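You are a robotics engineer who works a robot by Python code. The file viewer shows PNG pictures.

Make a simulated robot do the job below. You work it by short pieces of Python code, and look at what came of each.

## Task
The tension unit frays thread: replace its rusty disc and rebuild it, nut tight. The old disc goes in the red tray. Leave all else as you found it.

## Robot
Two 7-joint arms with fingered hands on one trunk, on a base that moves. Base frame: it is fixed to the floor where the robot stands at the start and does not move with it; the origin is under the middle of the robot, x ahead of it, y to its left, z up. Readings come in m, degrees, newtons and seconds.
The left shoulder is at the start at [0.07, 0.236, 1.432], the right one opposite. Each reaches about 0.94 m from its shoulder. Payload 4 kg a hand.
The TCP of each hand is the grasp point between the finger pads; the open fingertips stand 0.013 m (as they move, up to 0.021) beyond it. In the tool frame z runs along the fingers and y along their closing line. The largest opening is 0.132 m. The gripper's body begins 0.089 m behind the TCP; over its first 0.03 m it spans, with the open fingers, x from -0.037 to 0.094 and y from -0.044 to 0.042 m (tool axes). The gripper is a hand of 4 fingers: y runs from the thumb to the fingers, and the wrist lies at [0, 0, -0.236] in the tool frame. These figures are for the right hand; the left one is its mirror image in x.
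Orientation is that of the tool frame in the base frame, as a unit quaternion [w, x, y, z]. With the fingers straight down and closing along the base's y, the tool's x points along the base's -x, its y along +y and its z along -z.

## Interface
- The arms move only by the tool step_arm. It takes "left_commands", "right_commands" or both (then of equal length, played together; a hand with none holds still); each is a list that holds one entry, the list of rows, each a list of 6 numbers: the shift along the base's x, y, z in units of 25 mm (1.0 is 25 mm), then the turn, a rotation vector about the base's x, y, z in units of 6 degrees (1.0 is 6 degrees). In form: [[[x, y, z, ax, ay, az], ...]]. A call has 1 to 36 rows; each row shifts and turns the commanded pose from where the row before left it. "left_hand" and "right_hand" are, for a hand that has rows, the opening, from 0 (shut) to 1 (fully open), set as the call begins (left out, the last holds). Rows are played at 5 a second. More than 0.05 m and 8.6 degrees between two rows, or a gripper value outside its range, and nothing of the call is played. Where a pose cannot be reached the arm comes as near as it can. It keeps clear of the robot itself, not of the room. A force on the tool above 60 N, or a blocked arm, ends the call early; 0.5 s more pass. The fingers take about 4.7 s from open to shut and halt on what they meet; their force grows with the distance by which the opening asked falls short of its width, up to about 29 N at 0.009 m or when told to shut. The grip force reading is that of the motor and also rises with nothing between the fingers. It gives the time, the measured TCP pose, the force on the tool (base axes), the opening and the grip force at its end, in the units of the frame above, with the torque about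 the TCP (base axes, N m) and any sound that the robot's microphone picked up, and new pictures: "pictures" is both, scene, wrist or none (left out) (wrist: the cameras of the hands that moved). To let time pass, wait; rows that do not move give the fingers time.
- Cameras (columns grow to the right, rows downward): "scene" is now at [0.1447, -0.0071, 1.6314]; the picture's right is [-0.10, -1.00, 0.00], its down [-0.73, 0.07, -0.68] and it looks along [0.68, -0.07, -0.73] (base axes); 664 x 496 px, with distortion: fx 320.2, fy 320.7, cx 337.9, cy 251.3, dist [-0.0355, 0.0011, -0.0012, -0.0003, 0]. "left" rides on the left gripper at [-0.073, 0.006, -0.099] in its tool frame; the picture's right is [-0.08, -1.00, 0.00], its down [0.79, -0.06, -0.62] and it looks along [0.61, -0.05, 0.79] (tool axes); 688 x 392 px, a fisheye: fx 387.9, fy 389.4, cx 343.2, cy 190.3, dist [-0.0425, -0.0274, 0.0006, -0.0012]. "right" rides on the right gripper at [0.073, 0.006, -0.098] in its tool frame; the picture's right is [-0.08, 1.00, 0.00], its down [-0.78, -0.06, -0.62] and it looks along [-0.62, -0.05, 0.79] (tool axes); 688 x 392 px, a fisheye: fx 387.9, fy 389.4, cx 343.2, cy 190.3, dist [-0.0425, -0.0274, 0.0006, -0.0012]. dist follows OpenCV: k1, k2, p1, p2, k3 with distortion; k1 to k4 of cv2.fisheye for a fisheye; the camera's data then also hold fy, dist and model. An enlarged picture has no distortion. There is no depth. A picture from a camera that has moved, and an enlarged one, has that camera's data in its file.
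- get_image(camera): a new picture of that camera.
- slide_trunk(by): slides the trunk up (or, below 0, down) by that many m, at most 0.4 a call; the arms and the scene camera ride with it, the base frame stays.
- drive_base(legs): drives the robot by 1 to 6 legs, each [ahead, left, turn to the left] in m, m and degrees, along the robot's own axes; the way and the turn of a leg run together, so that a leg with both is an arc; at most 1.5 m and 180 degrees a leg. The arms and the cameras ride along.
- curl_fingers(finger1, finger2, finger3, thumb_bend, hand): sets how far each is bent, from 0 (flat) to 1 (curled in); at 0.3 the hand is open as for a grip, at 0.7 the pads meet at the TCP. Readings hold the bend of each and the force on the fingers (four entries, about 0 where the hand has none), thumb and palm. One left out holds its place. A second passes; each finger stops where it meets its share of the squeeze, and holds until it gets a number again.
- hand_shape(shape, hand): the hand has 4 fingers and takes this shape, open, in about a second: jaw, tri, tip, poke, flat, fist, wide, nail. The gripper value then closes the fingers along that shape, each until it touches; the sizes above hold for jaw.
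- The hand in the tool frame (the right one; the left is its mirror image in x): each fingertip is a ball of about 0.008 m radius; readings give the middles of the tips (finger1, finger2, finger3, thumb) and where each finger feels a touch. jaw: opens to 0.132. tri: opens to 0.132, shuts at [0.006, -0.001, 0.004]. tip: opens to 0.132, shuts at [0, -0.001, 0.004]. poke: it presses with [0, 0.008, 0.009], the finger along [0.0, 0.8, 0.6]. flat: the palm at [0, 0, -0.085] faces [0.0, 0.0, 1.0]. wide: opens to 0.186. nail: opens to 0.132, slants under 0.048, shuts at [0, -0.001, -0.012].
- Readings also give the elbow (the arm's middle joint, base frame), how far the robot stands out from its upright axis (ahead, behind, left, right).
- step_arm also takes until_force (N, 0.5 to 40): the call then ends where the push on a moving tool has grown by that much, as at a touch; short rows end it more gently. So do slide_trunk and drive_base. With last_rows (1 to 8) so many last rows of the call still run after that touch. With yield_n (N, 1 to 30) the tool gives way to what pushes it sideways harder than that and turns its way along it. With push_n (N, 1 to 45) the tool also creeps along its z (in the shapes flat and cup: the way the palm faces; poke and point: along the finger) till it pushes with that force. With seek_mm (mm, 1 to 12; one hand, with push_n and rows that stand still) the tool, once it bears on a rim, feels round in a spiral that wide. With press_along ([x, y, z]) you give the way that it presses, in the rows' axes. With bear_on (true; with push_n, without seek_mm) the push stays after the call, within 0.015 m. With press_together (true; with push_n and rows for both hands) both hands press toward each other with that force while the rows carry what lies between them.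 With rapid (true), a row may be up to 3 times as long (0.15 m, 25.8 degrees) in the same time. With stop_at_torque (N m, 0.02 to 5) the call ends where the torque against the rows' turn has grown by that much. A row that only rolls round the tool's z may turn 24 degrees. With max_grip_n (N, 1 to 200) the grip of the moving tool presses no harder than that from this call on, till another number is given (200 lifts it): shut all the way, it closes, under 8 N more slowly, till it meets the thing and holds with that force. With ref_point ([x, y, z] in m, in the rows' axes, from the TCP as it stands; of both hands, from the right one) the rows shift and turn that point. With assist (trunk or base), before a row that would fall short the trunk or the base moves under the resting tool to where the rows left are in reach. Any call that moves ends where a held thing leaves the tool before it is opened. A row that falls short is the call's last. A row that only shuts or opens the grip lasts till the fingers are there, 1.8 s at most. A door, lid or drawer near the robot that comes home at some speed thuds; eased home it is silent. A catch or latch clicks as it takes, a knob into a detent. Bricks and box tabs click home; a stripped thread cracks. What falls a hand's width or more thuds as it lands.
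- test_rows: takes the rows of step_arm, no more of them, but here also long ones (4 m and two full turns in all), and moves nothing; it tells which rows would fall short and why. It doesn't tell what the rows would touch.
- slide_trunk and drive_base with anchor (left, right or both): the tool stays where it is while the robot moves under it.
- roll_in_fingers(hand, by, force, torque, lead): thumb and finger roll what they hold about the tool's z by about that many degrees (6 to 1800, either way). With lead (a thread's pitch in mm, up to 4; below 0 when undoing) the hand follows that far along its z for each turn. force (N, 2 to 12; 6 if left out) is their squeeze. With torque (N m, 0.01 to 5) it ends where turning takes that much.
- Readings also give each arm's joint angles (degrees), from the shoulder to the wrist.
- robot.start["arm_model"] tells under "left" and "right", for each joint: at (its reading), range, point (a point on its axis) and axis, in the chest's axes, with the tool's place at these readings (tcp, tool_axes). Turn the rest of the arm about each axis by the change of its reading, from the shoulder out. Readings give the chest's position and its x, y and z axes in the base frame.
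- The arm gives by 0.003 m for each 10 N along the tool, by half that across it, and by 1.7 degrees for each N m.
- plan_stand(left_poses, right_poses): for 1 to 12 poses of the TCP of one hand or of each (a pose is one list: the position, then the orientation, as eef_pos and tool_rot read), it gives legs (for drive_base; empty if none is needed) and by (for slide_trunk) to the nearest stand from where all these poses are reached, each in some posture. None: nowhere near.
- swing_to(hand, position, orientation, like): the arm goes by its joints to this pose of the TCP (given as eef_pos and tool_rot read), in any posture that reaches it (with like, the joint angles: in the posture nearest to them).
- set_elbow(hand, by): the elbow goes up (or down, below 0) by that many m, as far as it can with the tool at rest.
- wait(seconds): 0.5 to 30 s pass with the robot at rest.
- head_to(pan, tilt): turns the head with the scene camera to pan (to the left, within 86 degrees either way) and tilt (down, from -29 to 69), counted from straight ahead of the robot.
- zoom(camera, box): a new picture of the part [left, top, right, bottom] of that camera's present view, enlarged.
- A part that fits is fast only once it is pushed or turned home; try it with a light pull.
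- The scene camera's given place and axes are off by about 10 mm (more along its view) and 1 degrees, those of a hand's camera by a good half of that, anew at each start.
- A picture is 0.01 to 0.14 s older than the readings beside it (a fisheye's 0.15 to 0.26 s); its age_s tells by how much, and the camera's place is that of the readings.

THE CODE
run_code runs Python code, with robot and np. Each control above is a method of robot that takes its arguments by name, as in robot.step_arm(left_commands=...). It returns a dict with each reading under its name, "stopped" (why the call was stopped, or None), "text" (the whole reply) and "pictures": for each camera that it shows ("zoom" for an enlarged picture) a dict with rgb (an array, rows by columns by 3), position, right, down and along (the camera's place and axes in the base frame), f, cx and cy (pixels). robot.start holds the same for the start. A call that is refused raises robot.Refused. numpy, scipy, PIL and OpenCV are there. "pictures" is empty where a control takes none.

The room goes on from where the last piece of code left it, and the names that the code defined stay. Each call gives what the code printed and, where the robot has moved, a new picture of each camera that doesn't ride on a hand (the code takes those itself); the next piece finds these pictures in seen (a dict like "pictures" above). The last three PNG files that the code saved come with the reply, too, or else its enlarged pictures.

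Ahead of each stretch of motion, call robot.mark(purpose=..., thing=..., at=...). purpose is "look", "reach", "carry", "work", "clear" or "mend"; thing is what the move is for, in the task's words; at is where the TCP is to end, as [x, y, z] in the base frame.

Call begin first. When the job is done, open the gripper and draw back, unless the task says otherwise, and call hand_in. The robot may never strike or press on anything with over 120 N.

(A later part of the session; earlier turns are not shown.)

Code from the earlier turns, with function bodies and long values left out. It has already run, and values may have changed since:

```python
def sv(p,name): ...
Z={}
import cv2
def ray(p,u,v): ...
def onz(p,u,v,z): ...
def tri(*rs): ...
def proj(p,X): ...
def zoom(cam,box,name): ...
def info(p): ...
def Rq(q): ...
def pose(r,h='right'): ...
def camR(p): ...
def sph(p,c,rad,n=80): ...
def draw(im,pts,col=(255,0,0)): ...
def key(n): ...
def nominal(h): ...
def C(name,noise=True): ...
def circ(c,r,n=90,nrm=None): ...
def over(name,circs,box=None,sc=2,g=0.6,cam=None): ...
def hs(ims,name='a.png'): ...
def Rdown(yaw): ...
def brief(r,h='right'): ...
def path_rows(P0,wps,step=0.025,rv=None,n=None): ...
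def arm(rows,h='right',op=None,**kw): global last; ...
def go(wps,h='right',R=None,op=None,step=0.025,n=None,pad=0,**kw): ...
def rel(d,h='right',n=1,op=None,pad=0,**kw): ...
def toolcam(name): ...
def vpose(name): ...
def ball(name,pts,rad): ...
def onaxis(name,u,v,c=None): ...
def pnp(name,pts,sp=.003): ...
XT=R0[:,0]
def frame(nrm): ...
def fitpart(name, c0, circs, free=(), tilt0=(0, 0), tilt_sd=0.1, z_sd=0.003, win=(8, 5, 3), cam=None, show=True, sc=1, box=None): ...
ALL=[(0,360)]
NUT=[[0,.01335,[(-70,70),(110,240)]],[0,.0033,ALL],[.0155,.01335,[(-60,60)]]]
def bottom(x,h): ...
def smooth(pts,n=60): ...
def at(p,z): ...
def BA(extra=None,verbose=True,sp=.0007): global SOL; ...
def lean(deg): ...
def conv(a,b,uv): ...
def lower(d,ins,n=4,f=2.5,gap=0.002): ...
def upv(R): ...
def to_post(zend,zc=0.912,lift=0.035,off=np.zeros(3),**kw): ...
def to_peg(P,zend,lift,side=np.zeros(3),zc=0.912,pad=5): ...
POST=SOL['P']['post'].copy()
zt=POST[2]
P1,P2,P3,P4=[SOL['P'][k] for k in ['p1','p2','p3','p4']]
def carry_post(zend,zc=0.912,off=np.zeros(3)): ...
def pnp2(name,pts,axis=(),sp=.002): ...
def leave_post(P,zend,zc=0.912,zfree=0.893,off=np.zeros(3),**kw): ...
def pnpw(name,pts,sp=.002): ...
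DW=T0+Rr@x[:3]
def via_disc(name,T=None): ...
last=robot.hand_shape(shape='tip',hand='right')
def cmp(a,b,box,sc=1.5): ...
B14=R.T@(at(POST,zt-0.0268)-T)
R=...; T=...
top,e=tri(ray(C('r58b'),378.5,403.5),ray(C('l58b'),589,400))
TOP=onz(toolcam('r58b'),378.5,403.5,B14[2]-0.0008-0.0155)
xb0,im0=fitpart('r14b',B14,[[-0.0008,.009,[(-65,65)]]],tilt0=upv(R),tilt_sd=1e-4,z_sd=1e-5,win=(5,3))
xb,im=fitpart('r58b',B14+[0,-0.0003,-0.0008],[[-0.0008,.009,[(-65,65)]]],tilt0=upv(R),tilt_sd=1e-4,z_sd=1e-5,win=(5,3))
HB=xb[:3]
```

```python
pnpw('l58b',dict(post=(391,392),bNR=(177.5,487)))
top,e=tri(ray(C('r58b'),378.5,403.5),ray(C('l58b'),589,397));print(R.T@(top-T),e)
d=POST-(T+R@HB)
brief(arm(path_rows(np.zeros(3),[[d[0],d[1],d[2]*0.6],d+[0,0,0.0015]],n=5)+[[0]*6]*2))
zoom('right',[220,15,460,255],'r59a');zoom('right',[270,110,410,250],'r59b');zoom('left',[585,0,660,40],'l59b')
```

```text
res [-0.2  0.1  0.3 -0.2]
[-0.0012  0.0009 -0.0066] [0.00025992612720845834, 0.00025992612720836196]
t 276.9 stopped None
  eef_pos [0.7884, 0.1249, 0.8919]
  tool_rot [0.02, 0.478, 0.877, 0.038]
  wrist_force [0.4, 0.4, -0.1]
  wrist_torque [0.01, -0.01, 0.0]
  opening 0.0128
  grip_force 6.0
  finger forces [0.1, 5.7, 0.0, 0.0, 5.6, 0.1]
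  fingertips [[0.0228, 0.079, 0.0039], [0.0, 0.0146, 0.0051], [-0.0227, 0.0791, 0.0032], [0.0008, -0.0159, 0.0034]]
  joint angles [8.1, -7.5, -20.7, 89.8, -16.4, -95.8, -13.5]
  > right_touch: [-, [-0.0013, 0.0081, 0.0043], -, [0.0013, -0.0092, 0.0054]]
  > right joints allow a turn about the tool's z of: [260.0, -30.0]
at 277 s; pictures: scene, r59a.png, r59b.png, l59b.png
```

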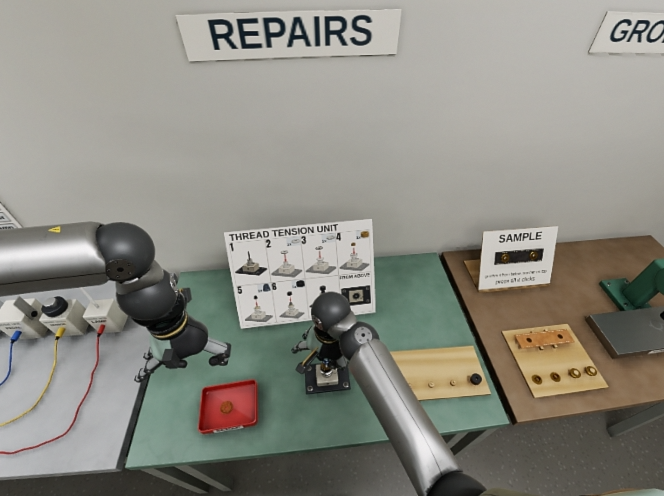

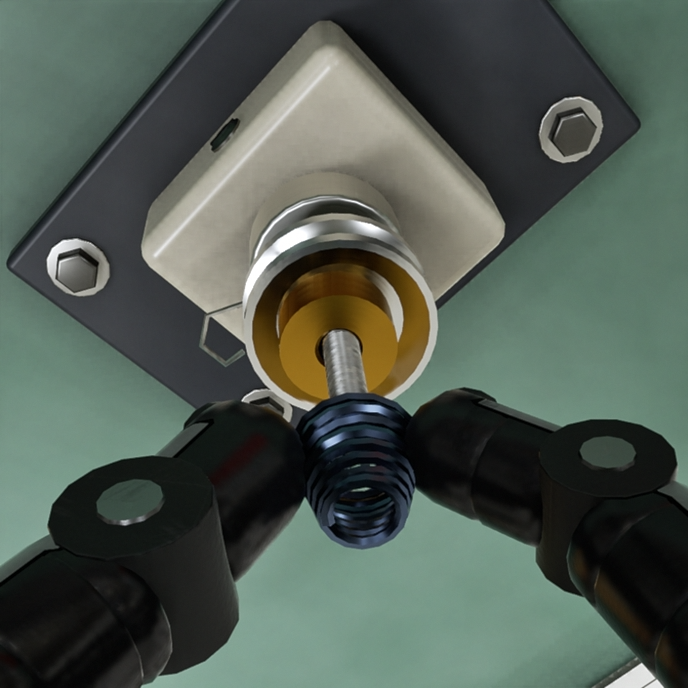

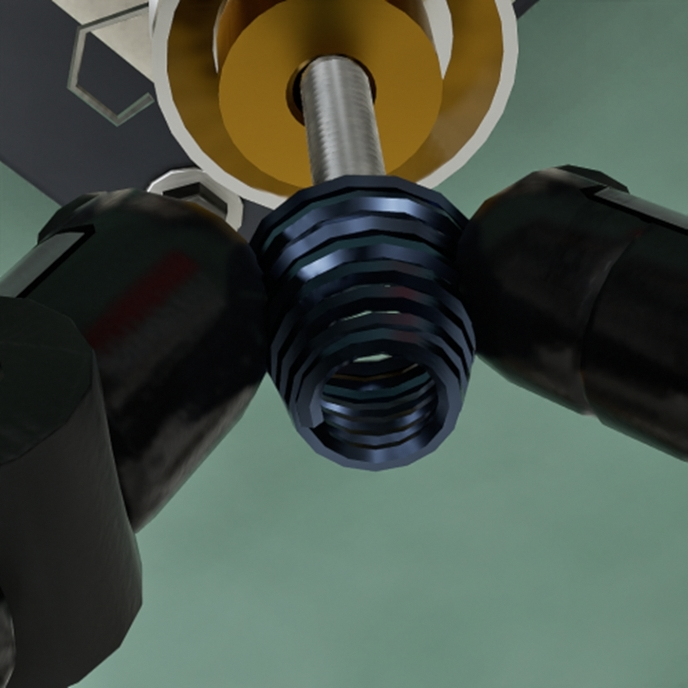

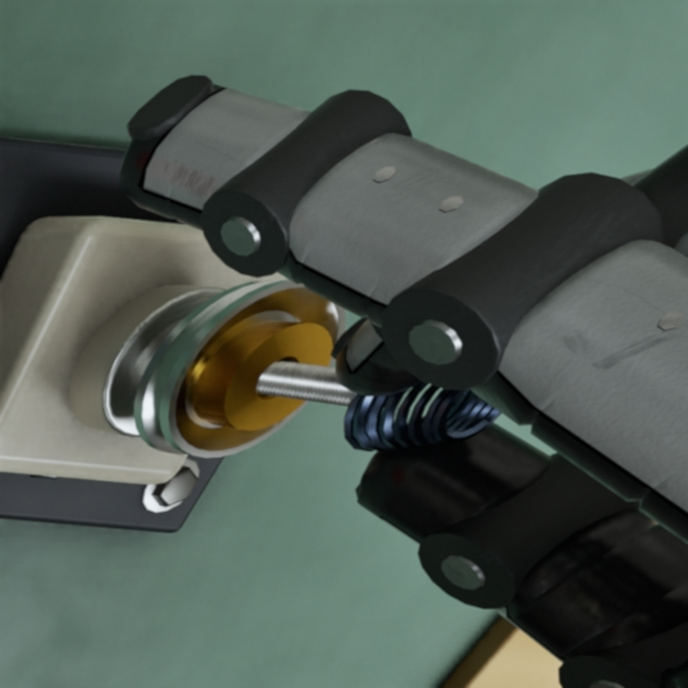

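```python
SPT=[[0,.0097,[(-145,145)]]]
T0,Rr=vpose('r58a');x,im=fitpart('r58a',Rr.T@(at(POST,zt-.0266)-T0),SPT,tilt0=upv(Rr),tilt_sd=1e-4,z_sd=1e-5,win=(6,3,2));SW=T0+Rr@x[:3];print(SW-POST)
T,R=pnp2('r59a',dict(bNR=(75.5,272.5),bFL=(574.5,133.5)),[('r59b',347,160)])
x,im2=fitpart('r59a',R.T@(SW-T),SPT,tilt0=upv(R),tilt_sd=1e-4,z_sd=1e-5,win=(4,3,2));print(SW-R@x[:3])
HB=xb[:3]+[-0.0003,0,0.0003]
d=POST-(T+R@HB);print(d,R.T@d)
```

```text
r58a c mm [ 1.48 -5.96 53.23] tilt deg [ 0.1 -4.9] free [] med px 0.19
[-0.0005 -0.0002 -0.0266]
pnp [-0.0007 -0.0019  0.0002  0.0001 -0.0007  0.0005] res [ 0.5  0.2  0.2 -0.3  0.1]
TCP [0.7882 0.124  0.893 ]
r59a c mm [-1.16 -2.98 37.01] tilt deg [ 0.1 -4.9] free [] med px 0.22
[0.7882 0.124  0.893 ]
[ 0.0009  0.     -0.0019] [-0.0005  0.0006  0.002 ]
at 277 s; pictures: none, as the robot has not moved
```

```python
rows=[[0.0008/0.025,0,0,0,0,0],[0]*6]+[[0,0,-z/25,0,0,0] for z in [0.8,1,1.2,1.5,2,2.5,3,3.5,3.5,3.5,2.5,2,1.2]]+[[0]*6]
brief(arm(rows,until_force=3.5))
zoom('right',[220,15,460,255],'r60a');zoom('right',[270,110,410,250],'r60b');zoom('left',[585,0,660,40],'l60b')
```

```text
t 278.9 stopped stopped in row 8 (right hand): the force on the tool changed by as much as was asked; the commanded pose now lies on the row's line, as far along as the tool got
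  eef_pos [0.7892, 0.1248, 0.8905]
  tool_rot [0.02, 0.479, 0.877, 0.038]
  wrist_force [-0.6, -0.5, 0.5]
  wrist_torque [-0.04, 0.0, 0.08]
  opening 0.0128
  grip_force 5.9
  finger forces [0.1, 5.8, 0.0, 0.0, 6.3, 0.0]
  fingertips [[0.0228, 0.079, 0.0039], [0.0, 0.0146, 0.0051], [-0.0227, 0.0791, 0.0032], [0.0008, -0.0159, 0.0034]]
  joint angles [8.3, -7.4, -20.6, 89.2, -16.3, -95.4, -13.5]
  > right_touch: [-, [0.0, 0.0081, 0.005], -, [0.0006, -0.0093, 0.0043]]
  > right joints allow a turn about the tool's z of: [180.0, -20.0]
  > stopped in row 8 (right hand): the force on the tool changed by as much as was asked; the commanded pose now lies on the row's line, as far along as the tool got
at 279 s; pictures: scene, r60a.png, r60b.png, l60b.png
```

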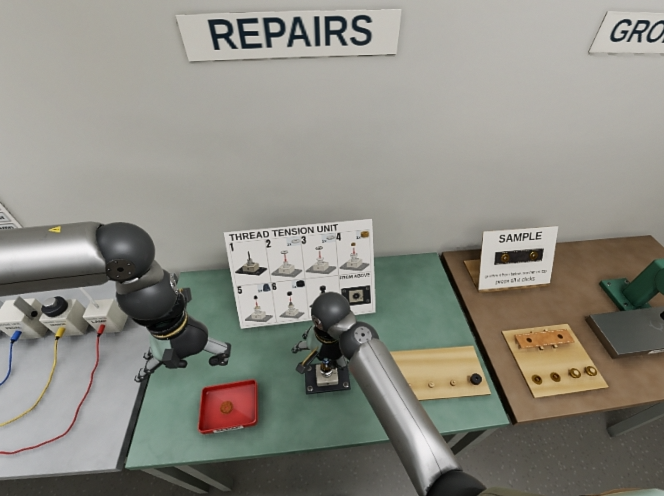

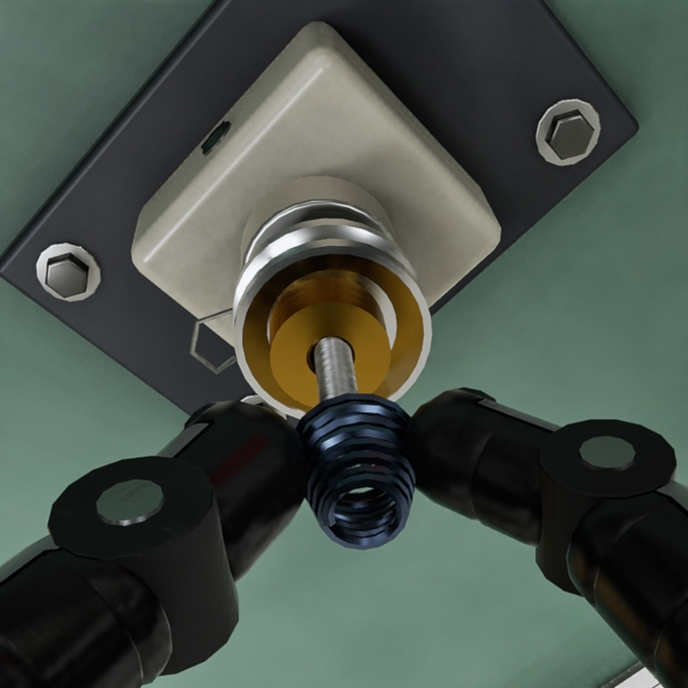

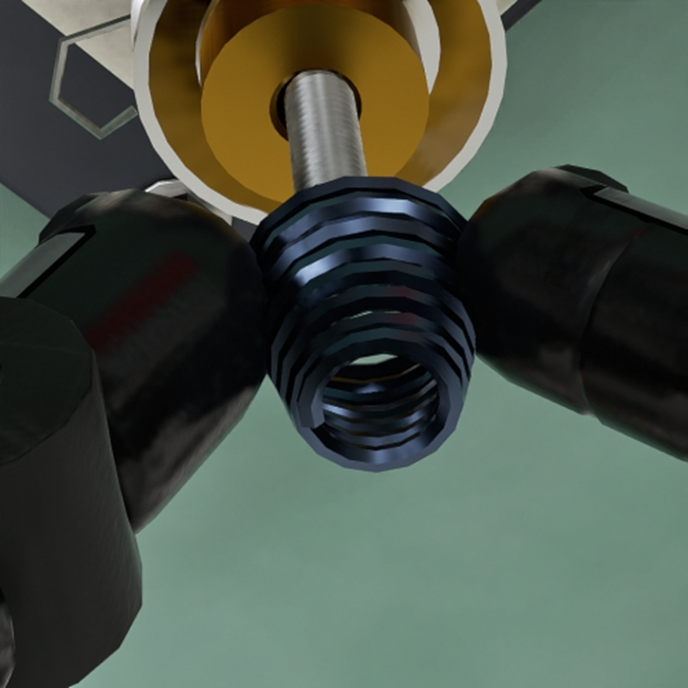

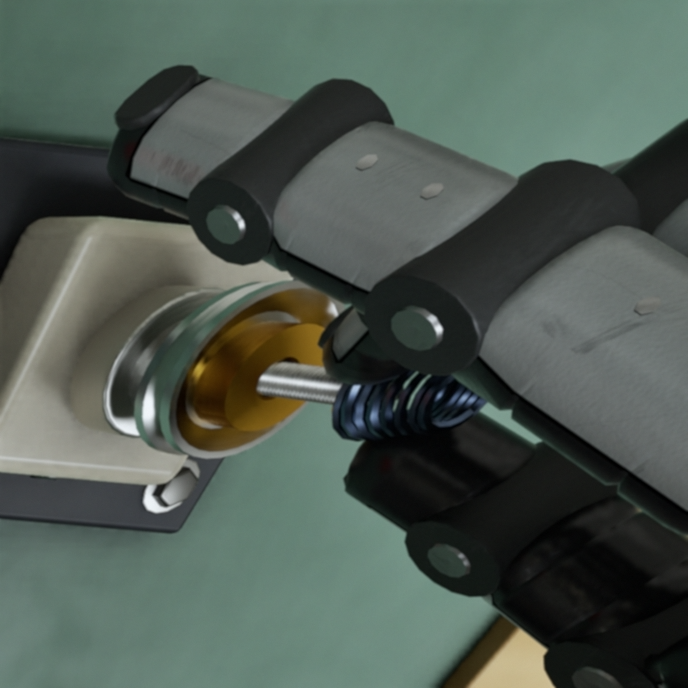

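```python
T,R=pnp2('r60a',dict(bNR=(66,277.5),bFL=(572,136)),[('r60b',329,160)])
x,im2=fitpart('r60a',R.T@(SW-T),SPT,tilt0=upv(R),tilt_sd=1e-4,z_sd=1e-5,win=(4,3,2));print(SW-R@x[:3])
d=POST-(T+R@HB);print(d,R.T@d)
```

```text
pnp [ 0.0003 -0.0003 -0.0018  0.0002 -0.0003  0.0008] res [ 0.5  0.3 -0.1 -0.3  0.1]
TCP [0.7898 0.1242 0.8897]
r60a c mm [-0.56 -4.19 33.6 ] tilt deg [ 0.  -4.9] free [] med px 0.23
[0.7898 0.1243 0.8897]
[-0.0007 -0.0002  0.0014] [ 0.0002 -0.0006 -0.0014]
at 279 s; pictures: none, as the robot has not moved
```

```python
rows=[[-0.0006/0.025,-0.0002/0.025,0,0,0,0],[0]*6]+[[0,0,-z/25,0,0,0] for z in [0.6,0.8,1.2,1.5,2,2.5,3,3,3,3,2.5,1.6]]+[[0]*6]
brief(arm(rows,until_force=4))
zoom('right',[220,15,460,255],'r61a');zoom('right',[270,110,410,250],'r61b');zoom('left',[585,0,660,40],'l61b')
```

```text
t 282.2 stopped None
  eef_pos [0.7896, 0.1243, 0.8655]
  tool_rot [0.021, 0.479, 0.877, 0.039]
  wrist_force [-0.6, -0.2, 0.4]
  wrist_torque [-0.01, -0.01, 0.01]
  opening 0.0128
  grip_force 5.7
  finger forces [0.0, 6.0, 0.0, 0.1, 6.0, 0.0]
  fingertips [[0.0228, 0.079, 0.0039], [0.0, 0.0146, 0.0051], [-0.0227, 0.0791, 0.0032], [0.0008, -0.0159, 0.0034]]
  joint angles [8.5, -6.3, -21.5, 85.6, -16.0, -91.3, -13.0]
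  > right_touch: [-, [0.0004, 0.0077, 0.0044], -, [0.0019, -0.0083, 0.0049]]
  > right joints allow a turn about the tool's z of: [110.0, -300.0]
at 282 s; pictures: scene, r61a.png, r61b.png, l61b.png
```

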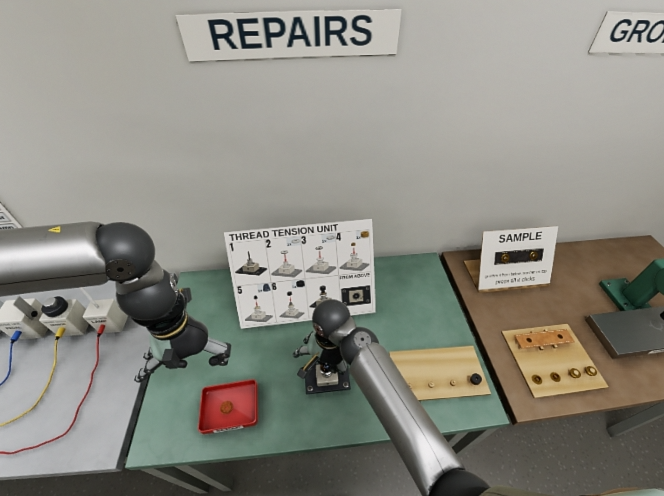

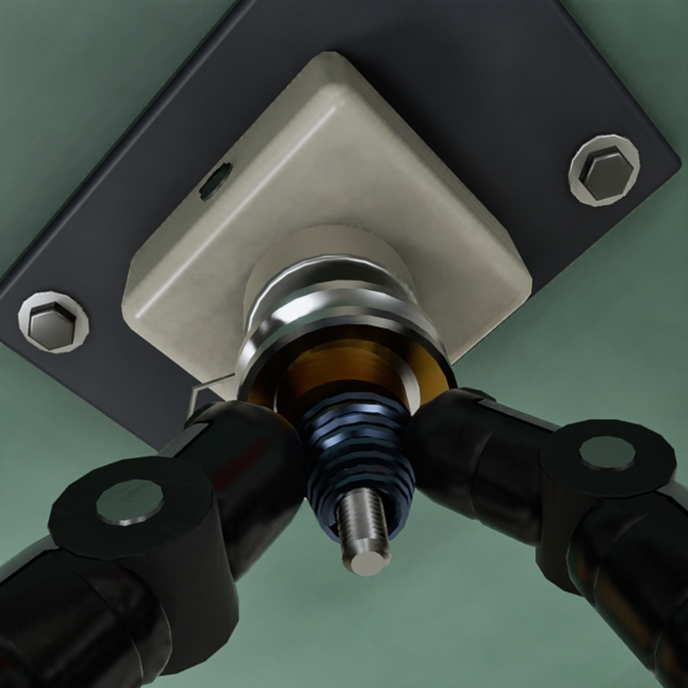

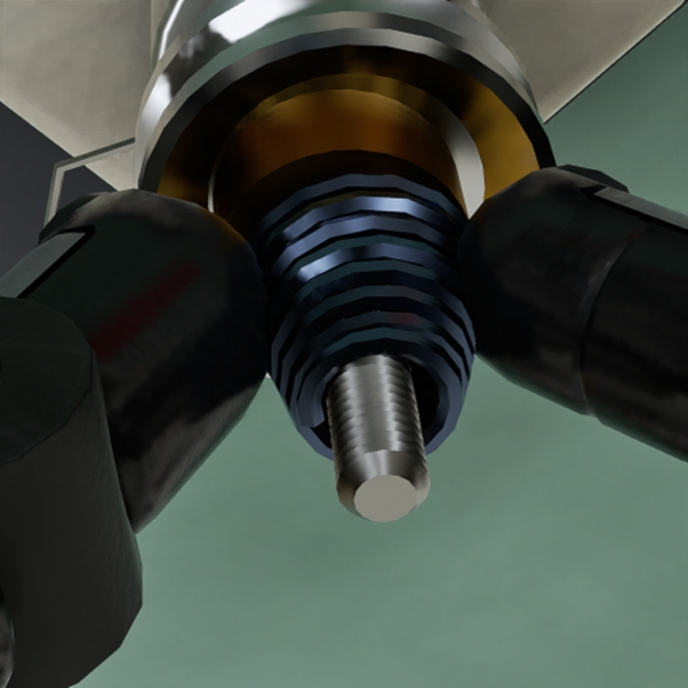

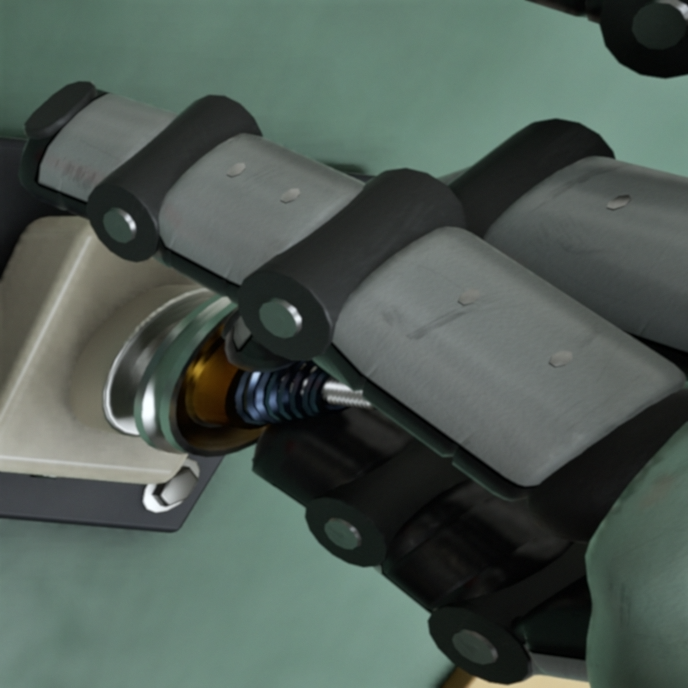

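```python
robot.mark(purpose='clear',thing='spring',at=[POST[0],POST[1],0.91])
arm([[0]*6],op=0.038)
R0=lean(0)
robot.mark(purpose='reach',thing='nut',at=[P4[0],P4[1],0.811])
brief(leave_post(P4,0.835,zc=0.918,zfree=0.900))
zoom('right',[220,15,460,255],'r62a');zoom('right',[280,70,410,200],'r62b');zoom('left',[585,0,650,35],'l62b')
```

```text
t 288.7 stopped None
  eef_pos [0.613, -0.2324, 0.8339]
  tool_rot [0.001, 0.48, 0.877, -0.001]
  wrist_force [-0.2, -0.2, -1.1]
  wrist_torque [0.01, 0.02, 0.02]
  opening 0.0374
  grip_force 0.0
  finger forces [0.0, 0.1, 0.1, 0.0, 0.0, 0.0]
  fingertips [[0.0227, 0.1018, -0.0122], [-0.0003, 0.0268, 0.0047], [-0.0229, 0.1025, -0.0119], [0.0003, -0.0292, 0.0036]]
  joint angles [2.3, 0.1, 31.5, 90.5, -25.0, -92.6, -57.5]
  > right joints allow a turn about the tool's z of: [320.0, -160.0]
at 289 s; pictures: scene, r62a.png, r62b.png, l62b.png
```

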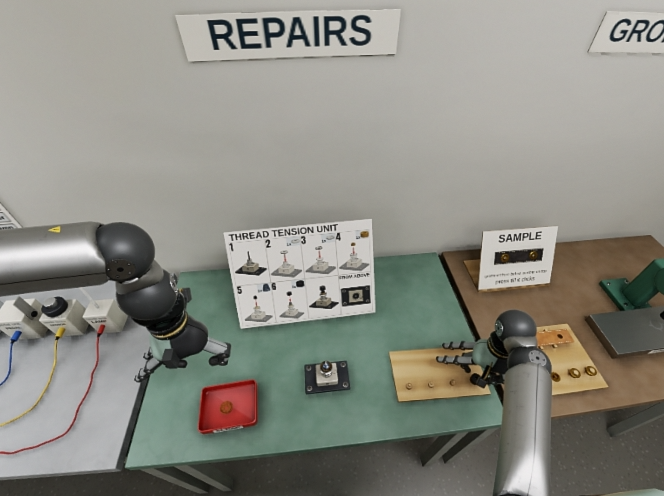

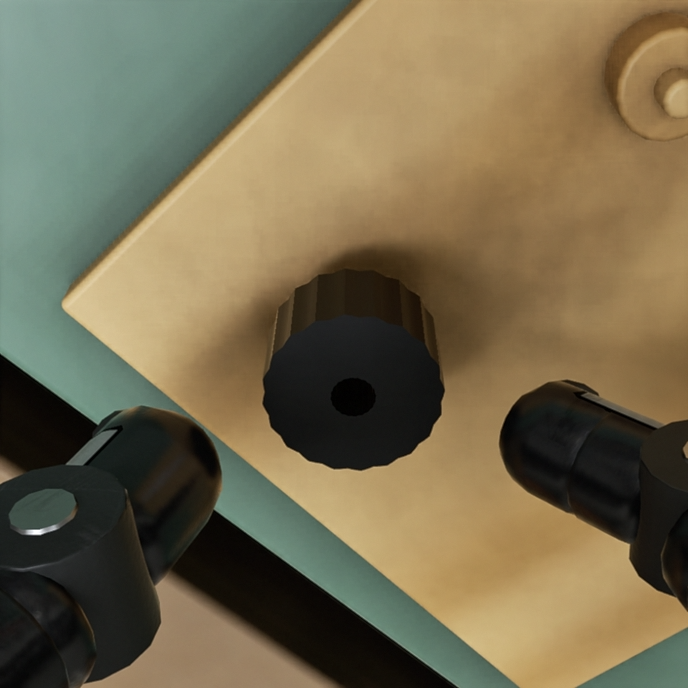

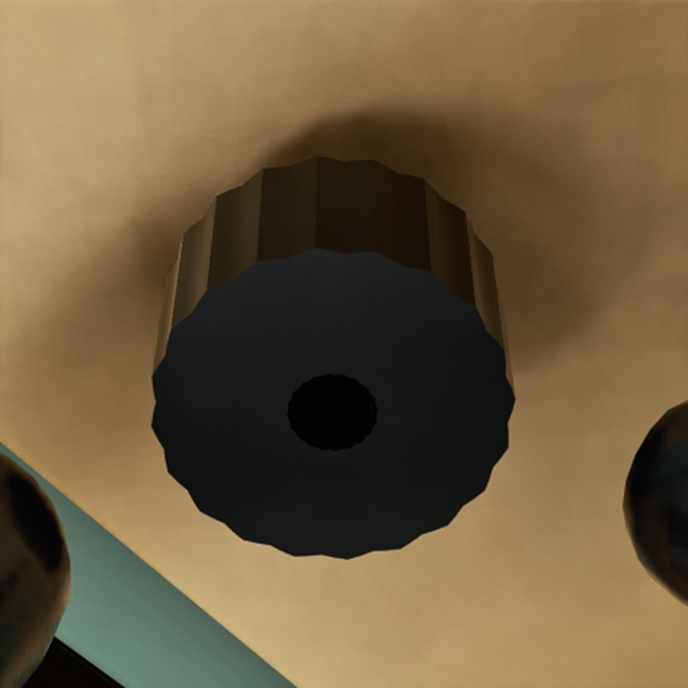

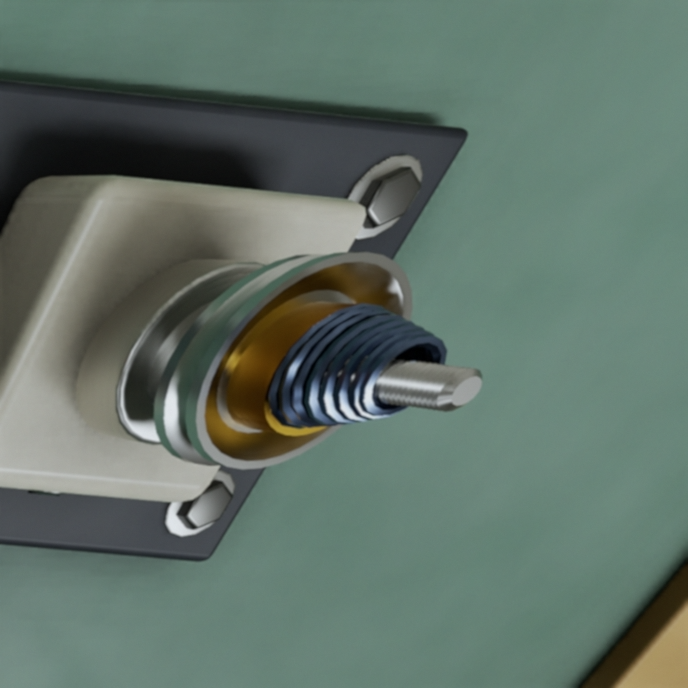

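```python
T,R=vpose('r62b')
NUT2=[[0,.01335,ALL],[0,.0033,ALL],[.0155,.01335,[(-60,60)]]]
xn,im1=fitpart('r62b',onz(toolcam('r62b'),332.5,412,0.019),NUT2,tilt0=upv(R),tilt_sd=1e-4);print(T+R@xn[:3]-P4)
d=R@(xn[:3]-[0,-0.0002,-0.0033]);print(d)
brief(arm(path_rows(np.zeros(3),[[d[0],d[1],d[2]*0.5],d],n=5)+[[0]*6]*2,op=0.033))
zoom('right',[270,110,410,250],'r63b');T,R=vpose('r63b')
xn,im2=fitpart('r63b',[0,-0.0002,-0.0033],NUT2,tilt0=upv(R),tilt_sd=1e-4,win=(22,12,6,3));hs([im1,im2])
```

```text
r62b c mm [ 0.12 -0.46 20.  ] tilt deg [0.1 0.1] free [] med px 0.75
[-0.0001 -0.0008  0.0089]
[-0.0003 -0.0001 -0.0233]
t 290.2 stopped None
  eef_pos [0.6098, -0.2319, 0.8103]
  tool_rot [0.0, 0.48, 0.877, -0.002]
  wrist_force [0.1, -0.5, -0.5]
  wrist_torque [0.02, 0.02, -0.02]
  opening 0.0341
  grip_force 0.0
  finger forces [0.0, 0.0, 0.1, 0.0, 0.0, 0.0]
  fingertips [[0.0225, 0.0966, -0.0055], [-0.0003, 0.0254, 0.0052], [-0.0228, 0.1031, -0.0128], [0.0001, -0.0252, 0.0033]]
  joint angles [1.6, 1.6, 29.9, 86.7, -24.3, -88.6, -56.6]
  > right joints allow a turn about the tool's z of: [330.0, -210.0]
r63b c mm [-0.75  0.54 -3.6 ] tilt deg [0.1 0. ] free [] med px 0.77
at 290 s; pictures: scene, r63b.png, a.png
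```

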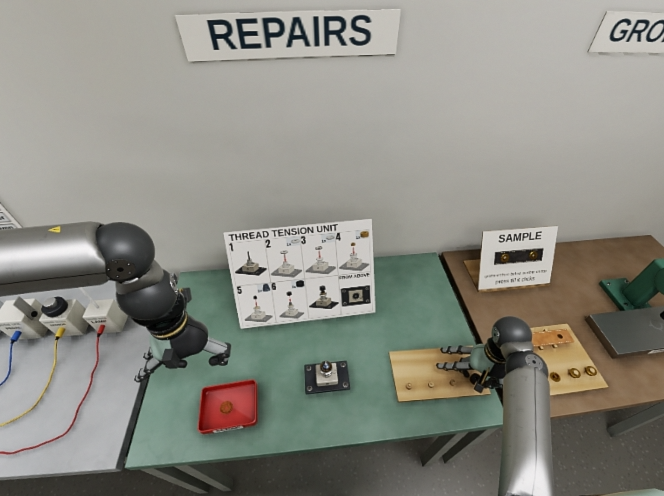

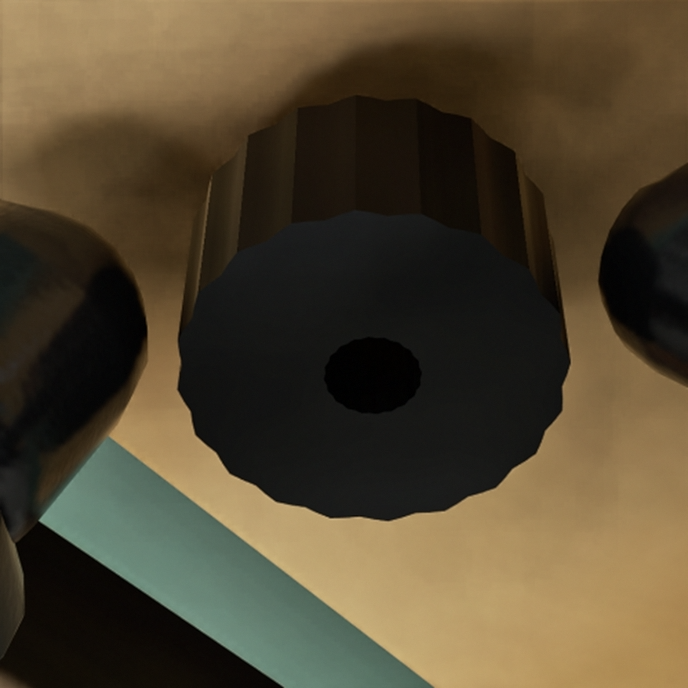

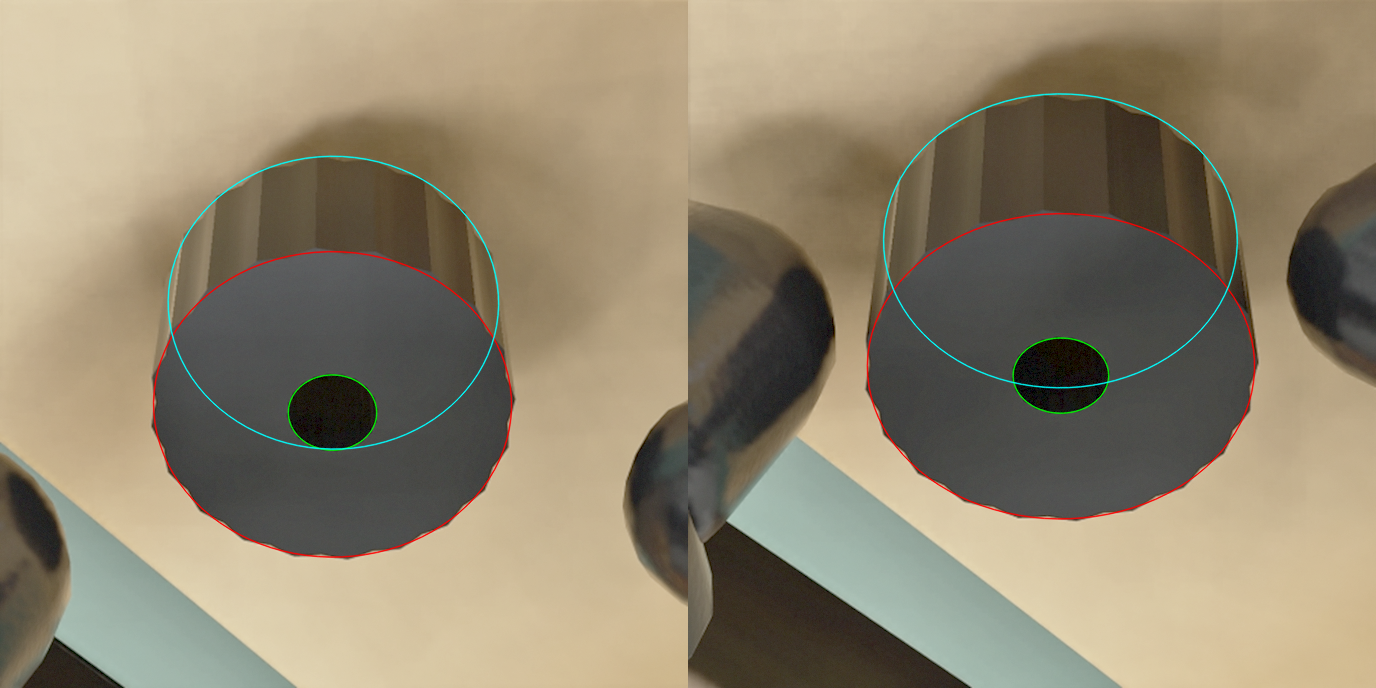

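```python
d=R@np.array([-0.0006,0.0004,0])
brief(arm([list(d/0.025)+[0,0,0]]+[[0]*6]*4,op=0,max_grip_n=10))
zoom('right',[270,110,410,250],'r64b');T,R=vpose('r64b')
xn,im2=fitpart('r64b',[0,0,-0.0035],NUT,tilt0=upv(R),win=(16,10,6,3))
ff=last['right_finger forces']
if min(ff[1],ff[4])>6 and abs(xn[0])<0.0015 and np.abs(xn[3:5]).max()<0.07:
    robot.mark(purpose='carry',thing='nut',at=[POST[0],POST[1],0.887])
    brief(carry_post(0.908,zc=0.928))
    zoom('right',[220,15,460,255],'r65a');zoom('right',[270,110,410,250],'r65b');zoom('left',[585,0,660,40],'l65b')
```

```text
t 292.2 stopped None
  eef_pos [0.6107, -0.2335, 0.8107]
  tool_rot [0.0, 0.48, 0.877, -0.002]
  wrist_force [-0.1, -0.3, -0.4]
  wrist_torque [0.01, 0.0, 0.0]
  opening 0.0228
  grip_force 10.0
  finger forces [0.0, 8.6, 0.1, 0.1, 8.7, 0.1]
  fingertips [[0.0232, 0.0864, 0.0002], [0.0, 0.0176, 0.005], [-0.0228, 0.0883, -0.0012], [-0.0008, -0.0203, 0.0029]]
  joint angles [1.7, 1.6, 29.9, 86.7, -24.3, -88.7, -56.6]
  > right_touch: [-, [0.0004, 0.0133, 0.0052], -, [-0.0003, -0.0129, 0.003]]
  > right joints allow a turn about the tool's z of: [330.0, -210.0]
r64b c mm [-0.87  0.33 -3.19] tilt deg [-0.5 -0.4] free [] med px 0.74
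t 297.7 stopped None
  eef_pos [0.7917, 0.1236, 0.9089]
  tool_rot [0.0, 0.48, 0.877, -0.002]
  wrist_force [-0.2, 1.2, 0.4]
  wrist_torque [0.0, 0.0, 0.01]
  opening 0.0232
  grip_force 9.9
  finger forces [0.0, 9.1, 0.1, 0.0, 9.0, 0.0]
  fingertips [[0.0236, 0.0763, 0.0038], [0.0, 0.0176, 0.005], [-0.023, 0.0786, 0.0029], [-0.0008, -0.0203, 0.0029]]
  joint angles [12.0, -7.5, -24.3, 87.8, -9.3, -101.8, -16.5]
  > right_touch: [-, [-0.0003, 0.0132, 0.004], -, [0.0, -0.0126, 0.0034]]
  > right joints allow a turn about the tool's z of: [250.0, 0.0]
at 298 s; pictures: scene, r65a.png, r65b.png, l65b.png
```

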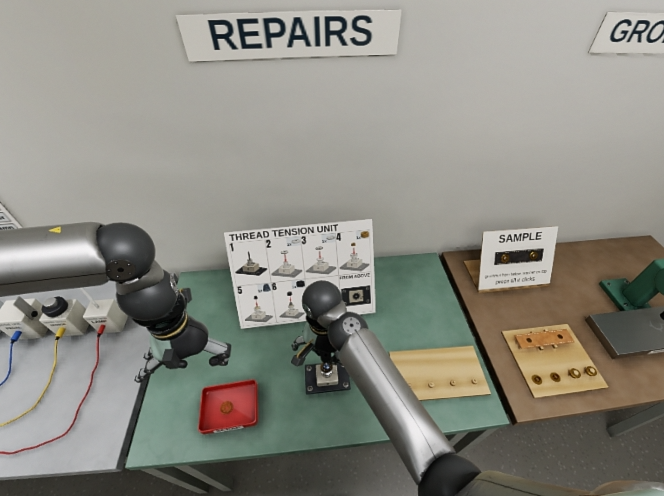

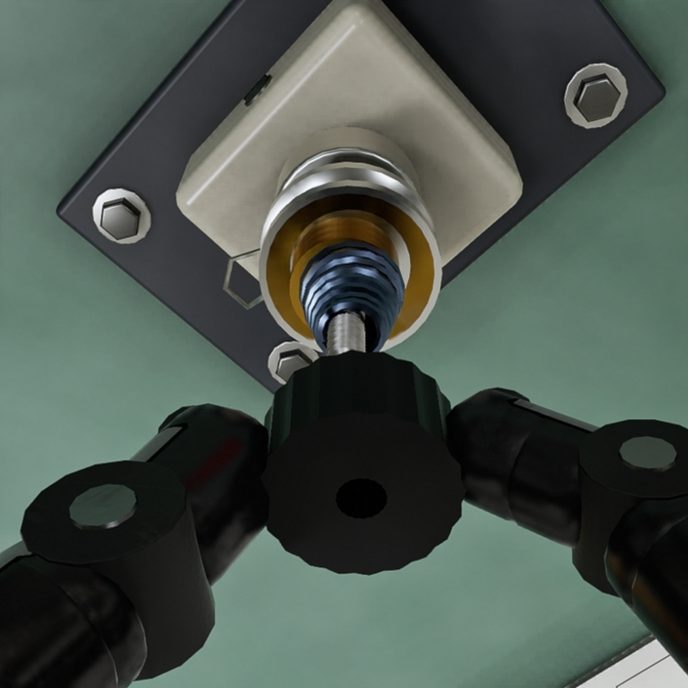

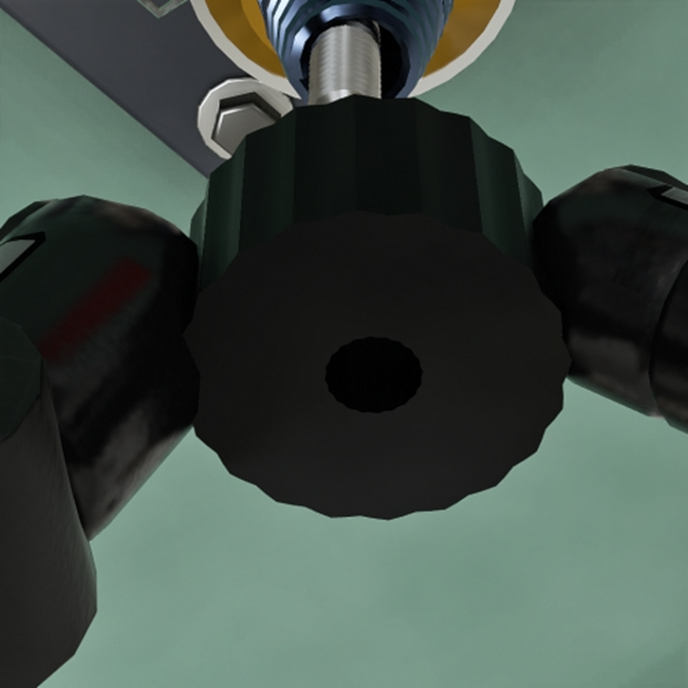

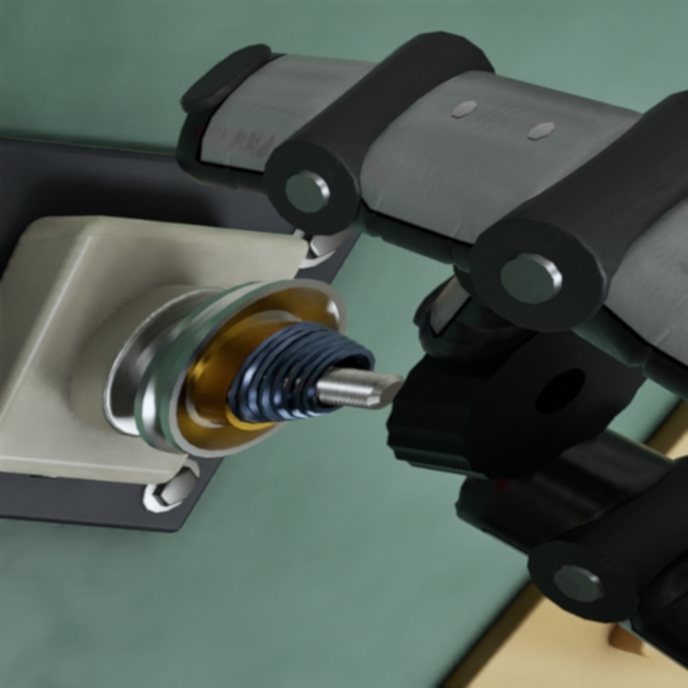

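```python
T,R=pnp2('r65a',dict(bNR=(119.5,220.5),bFL=(600,99.5)),[('r65b',345,85)])
xn,im2=fitpart('r65b',xn[:3],NUT,tilt0=upv(R),win=(8,5,3));HB=bottom(xn,.0155)
pnpw('l65b',dict(post=(391,392),bNR=(177.5,487)))
top,e=tri(ray(C('r65b'),374,374.5),ray(C('l65b'),561,391));print(R.T@(top-T),e)
d=POST-(T+R@HB);print(d,R.T@d,np.degrees(upv(R)))
hs([im2,over('l65b',[(POST,.002),(T+R@xn[:3],.01335),(T+R@HB,.01335),(T+R@xn[:3],.0033)],sc=3,box=[340,300,660,520],g=0.45)],'f.png')
```

```text
pnp [-0.0002 -0.001  -0.0014 -0.0011  0.0018  0.0007] res [-0.3  0.4 -0.8 -0.4 -0.2]
TCP [0.7917 0.1227 0.9078]
r65b c mm [-1.01  0.58 -3.18] tilt deg [-0.5 -0.8] free [] med px 0.51
res [-0.1  0.2  0.1 -0.2]
[-0.0005  0.0007 -0.0041] [0.00020813324044327195, 0.00020813324044337956]
[-0.0031  0.0015 -0.013 ] [ 0.0029 -0.0018  0.013 ] [0.1509 0.1906]
at 298 s; pictures: f.png
```

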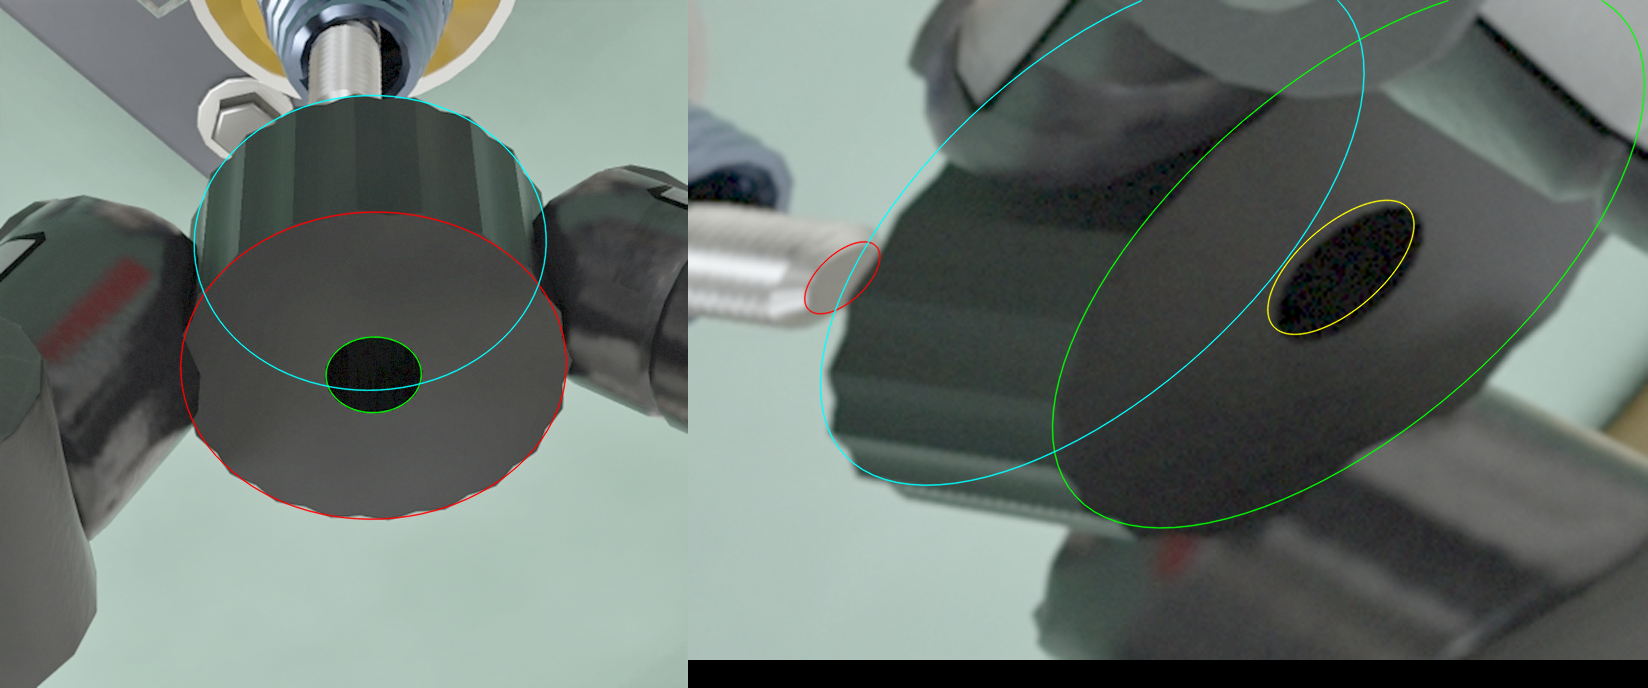

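```python
NT=np.array([-0.00062,0.00065,-0.0039]);HB=np.array([-0.00075,0.00043,0.0116])
d=POST-(T+R@HB);print(d);d[:2]*=0.8
brief(arm(path_rows(np.zeros(3),[[d[0],d[1],d[2]*0.6],d+[0,0,0.001]],n=5)+[[0]*6]*2))
zoom('right',[220,15,460,255],'r66a');zoom('right',[270,110,410,250],'r66b');zoom('left',[585,0,660,40],'l66b')
```

```text
[-0.003   0.0011 -0.0137]
t 299.2 stopped None
  eef_pos [0.7881, 0.1241, 0.8974]
  tool_rot [0.0, 0.48, 0.877, -0.002]
  wrist_force [-0.5, 0.1, -0.7]
  wrist_torque [0.02, -0.01, -0.01]
  opening 0.0232
  grip_force 9.7
  finger forces [0.1, 9.2, 0.0, 0.0, 9.3, 0.1]
  fingertips [[0.0236, 0.0763, 0.0038], [0.0, 0.0176, 0.005], [-0.023, 0.0786, 0.0029], [-0.0008, -0.0203, 0.0029]]
  joint angles [11.4, -7.0, -24.9, 86.9, -9.2, -100.1, -16.1]
  > right_touch: [-, [0.0002, 0.0129, 0.0036], -, [0.0003, -0.0134, 0.0026]]
  > right joints allow a turn about the tool's z of: [250.0, -10.0]
at 299 s; pictures: scene, r66a.png, r66b.png, l66b.png
```

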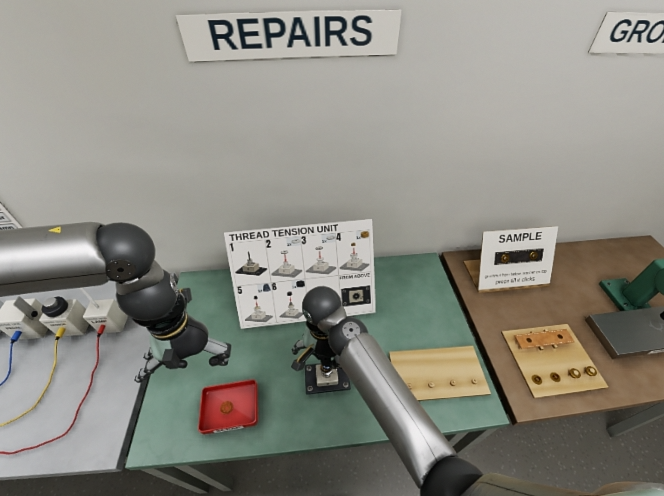

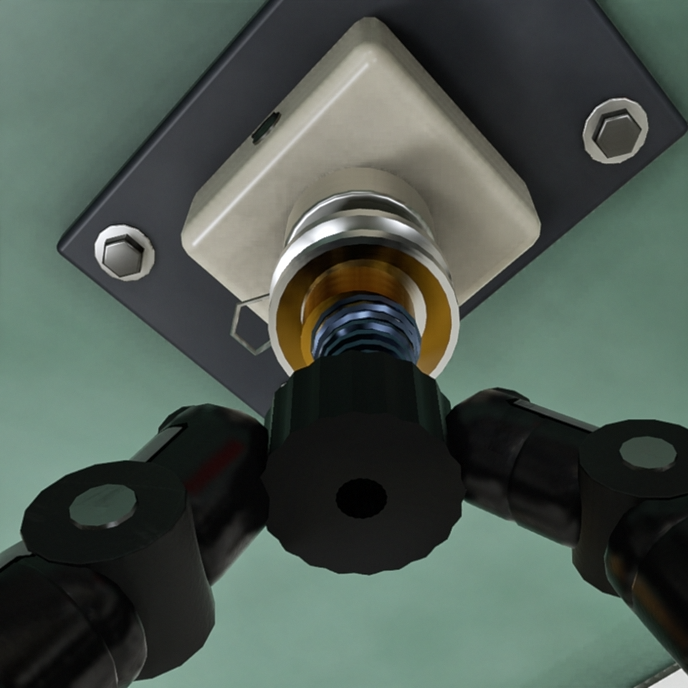

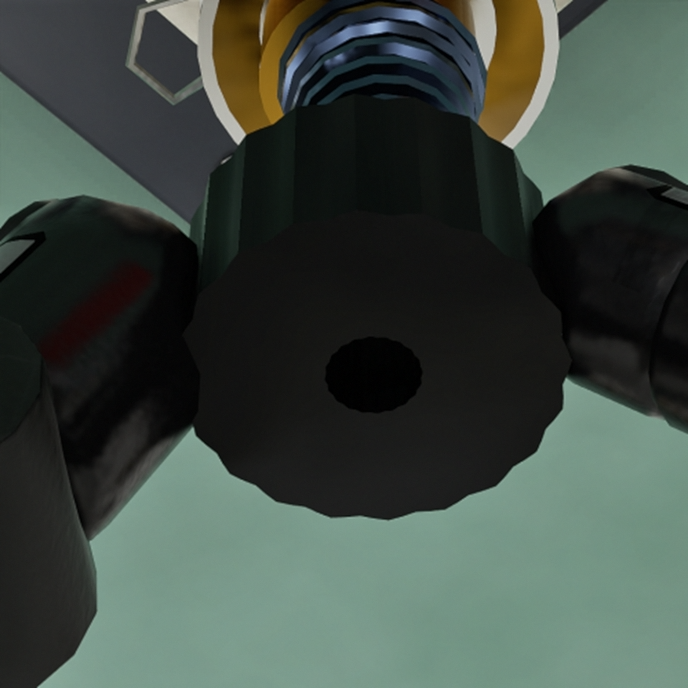

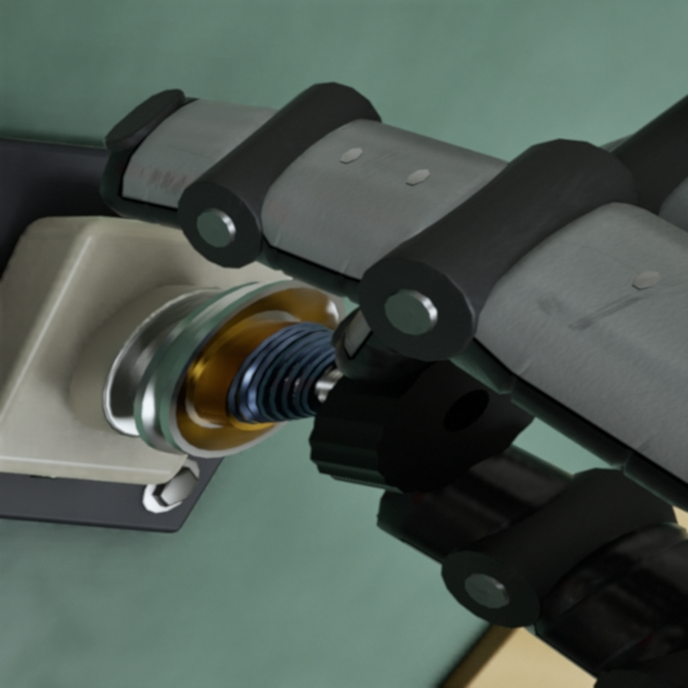

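```python
RIM=[[0,.0163,[(-130,130)]],[0,.01495,[(-130,130)]]]
T0,Rr=vpose('r65a');x,im=fitpart('r65a',Rr.T@(DW-T0),RIM,tilt0=upv(Rr),tilt_sd=1e-4,z_sd=1e-5,win=(4,3,2));DW2=T0+Rr@x[:3];print(DW2-DW)
T,R=pnp2('r66a',dict(bNR=(122.5,257.5),bFL=(619.5,135)))
x,im2=fitpart('r66a',R.T@(DW2-T),RIM,tilt0=upv(R),tilt_sd=1e-4,z_sd=1e-5,win=(4,3,2));T2=DW2-R@x[:3];print(T2)
pl=C('l65b')
top,e=tri(ray(C('r66b'),374,374.5),ray(pl,466,410.5));print(R.T@(top-T),e,top-POST)
for t in [T,T2]: d=POST-(t+R@HB);print(d,R.T@d)
```

```text
r65a c mm [ 2.01 -0.96 57.26] tilt deg [0.2 0.2] free [] med px 0.35
[ 0.0001 -0.      0.    ]
pnp [-0.0007 -0.0011 -0.0006 -0.0003  0.0004  0.0006] res [ 0.1  0.3 -0.2 -0.3]
TCP [0.7877 0.1248 0.896 ]
r66a c mm [-1.94  1.05 45.4 ] tilt deg [0.2 0.1] free [] med px 0.27
[0.7878 0.1249 0.896 ]
[-0.0007  0.0007 -0.0036] [4.1439592554221125e-05, 4.1439592554265056e-05] [-0.0009  0.0012  0.017 ]
[ 0.0011 -0.001  -0.0019] [-0.0014  0.0003  0.0019]
[ 0.0009 -0.0011 -0.0019] [-0.0014  0.0002  0.0019]
at 299 s; pictures: none, as the robot has not moved
```

```python
rows=[[0.0008/0.025,-0.0009/0.025,0,0,0,0],[0]*6]+[[0,0,-z/25,0,0,0] for z in [0.8,1,1,1.2,1.5,1.5,1.5,1.2,1,0.8]]+[[0]*6]
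brief(arm(rows,until_force=4))
zoom('right',[220,15,460,255],'r67a');zoom('right',[270,110,410,250],'r67b');zoom('left',[585,0,660,40],'l67b')
def via_rim(name):
    T,R=vpose(name)
    x,im=fitpart(name,R.T@(DW2-T),RIM,tilt0=upv(R),tilt_sd=1e-4,z_sd=1e-3,win=(8,5,3,2));return DW2-R@x[:3],R
T,R=via_rim('r67a');print(T,POST-(T+R@HB))
```

```text
t 301.9 stopped stopped in row 11 (right hand): the force on the tool changed by as much as was asked; the commanded pose now lies on the row's line, as far along as the tool got
  eef_pos [0.7887, 0.1229, 0.887]
  tool_rot [0.001, 0.48, 0.877, -0.001]
  wrist_force [0.8, 0.0, -0.4]
  wrist_torque [0.0, -0.01, -0.03]
  opening 0.0234
  grip_force 9.7
  finger forces [0.1, 8.7, 0.1, 0.0, 8.7, 0.0]
  fingertips [[0.0236, 0.0763, 0.0038], [0.0, 0.0176, 0.005], [-0.023, 0.0786, 0.0029], [-0.0008, -0.0203, 0.0029]]
  joint angles [11.4, -6.8, -24.9, 85.4, -9.2, -98.5, -16.1]
  > right_touch: [-, [0.0004, 0.0125, 0.0052], -, [0.0001, -0.0137, 0.0028]]
  > right joints allow a turn about the tool's z of: [260.0, -20.0]
  > stopped in row 11 (right hand): the force on the tool changed by as much as was asked; the commanded pose now lies on the row's line, as far along as the tool got
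r67a c mm [-0.59  1.07 36.07] tilt deg [0.2 0.1] free [] med px 0.29
[0.7885 0.1237 0.8866] [0.0002 0.0001 0.0075]
at 302 s; pictures: scene, r67a.png, r67b.png, l67b.png
```

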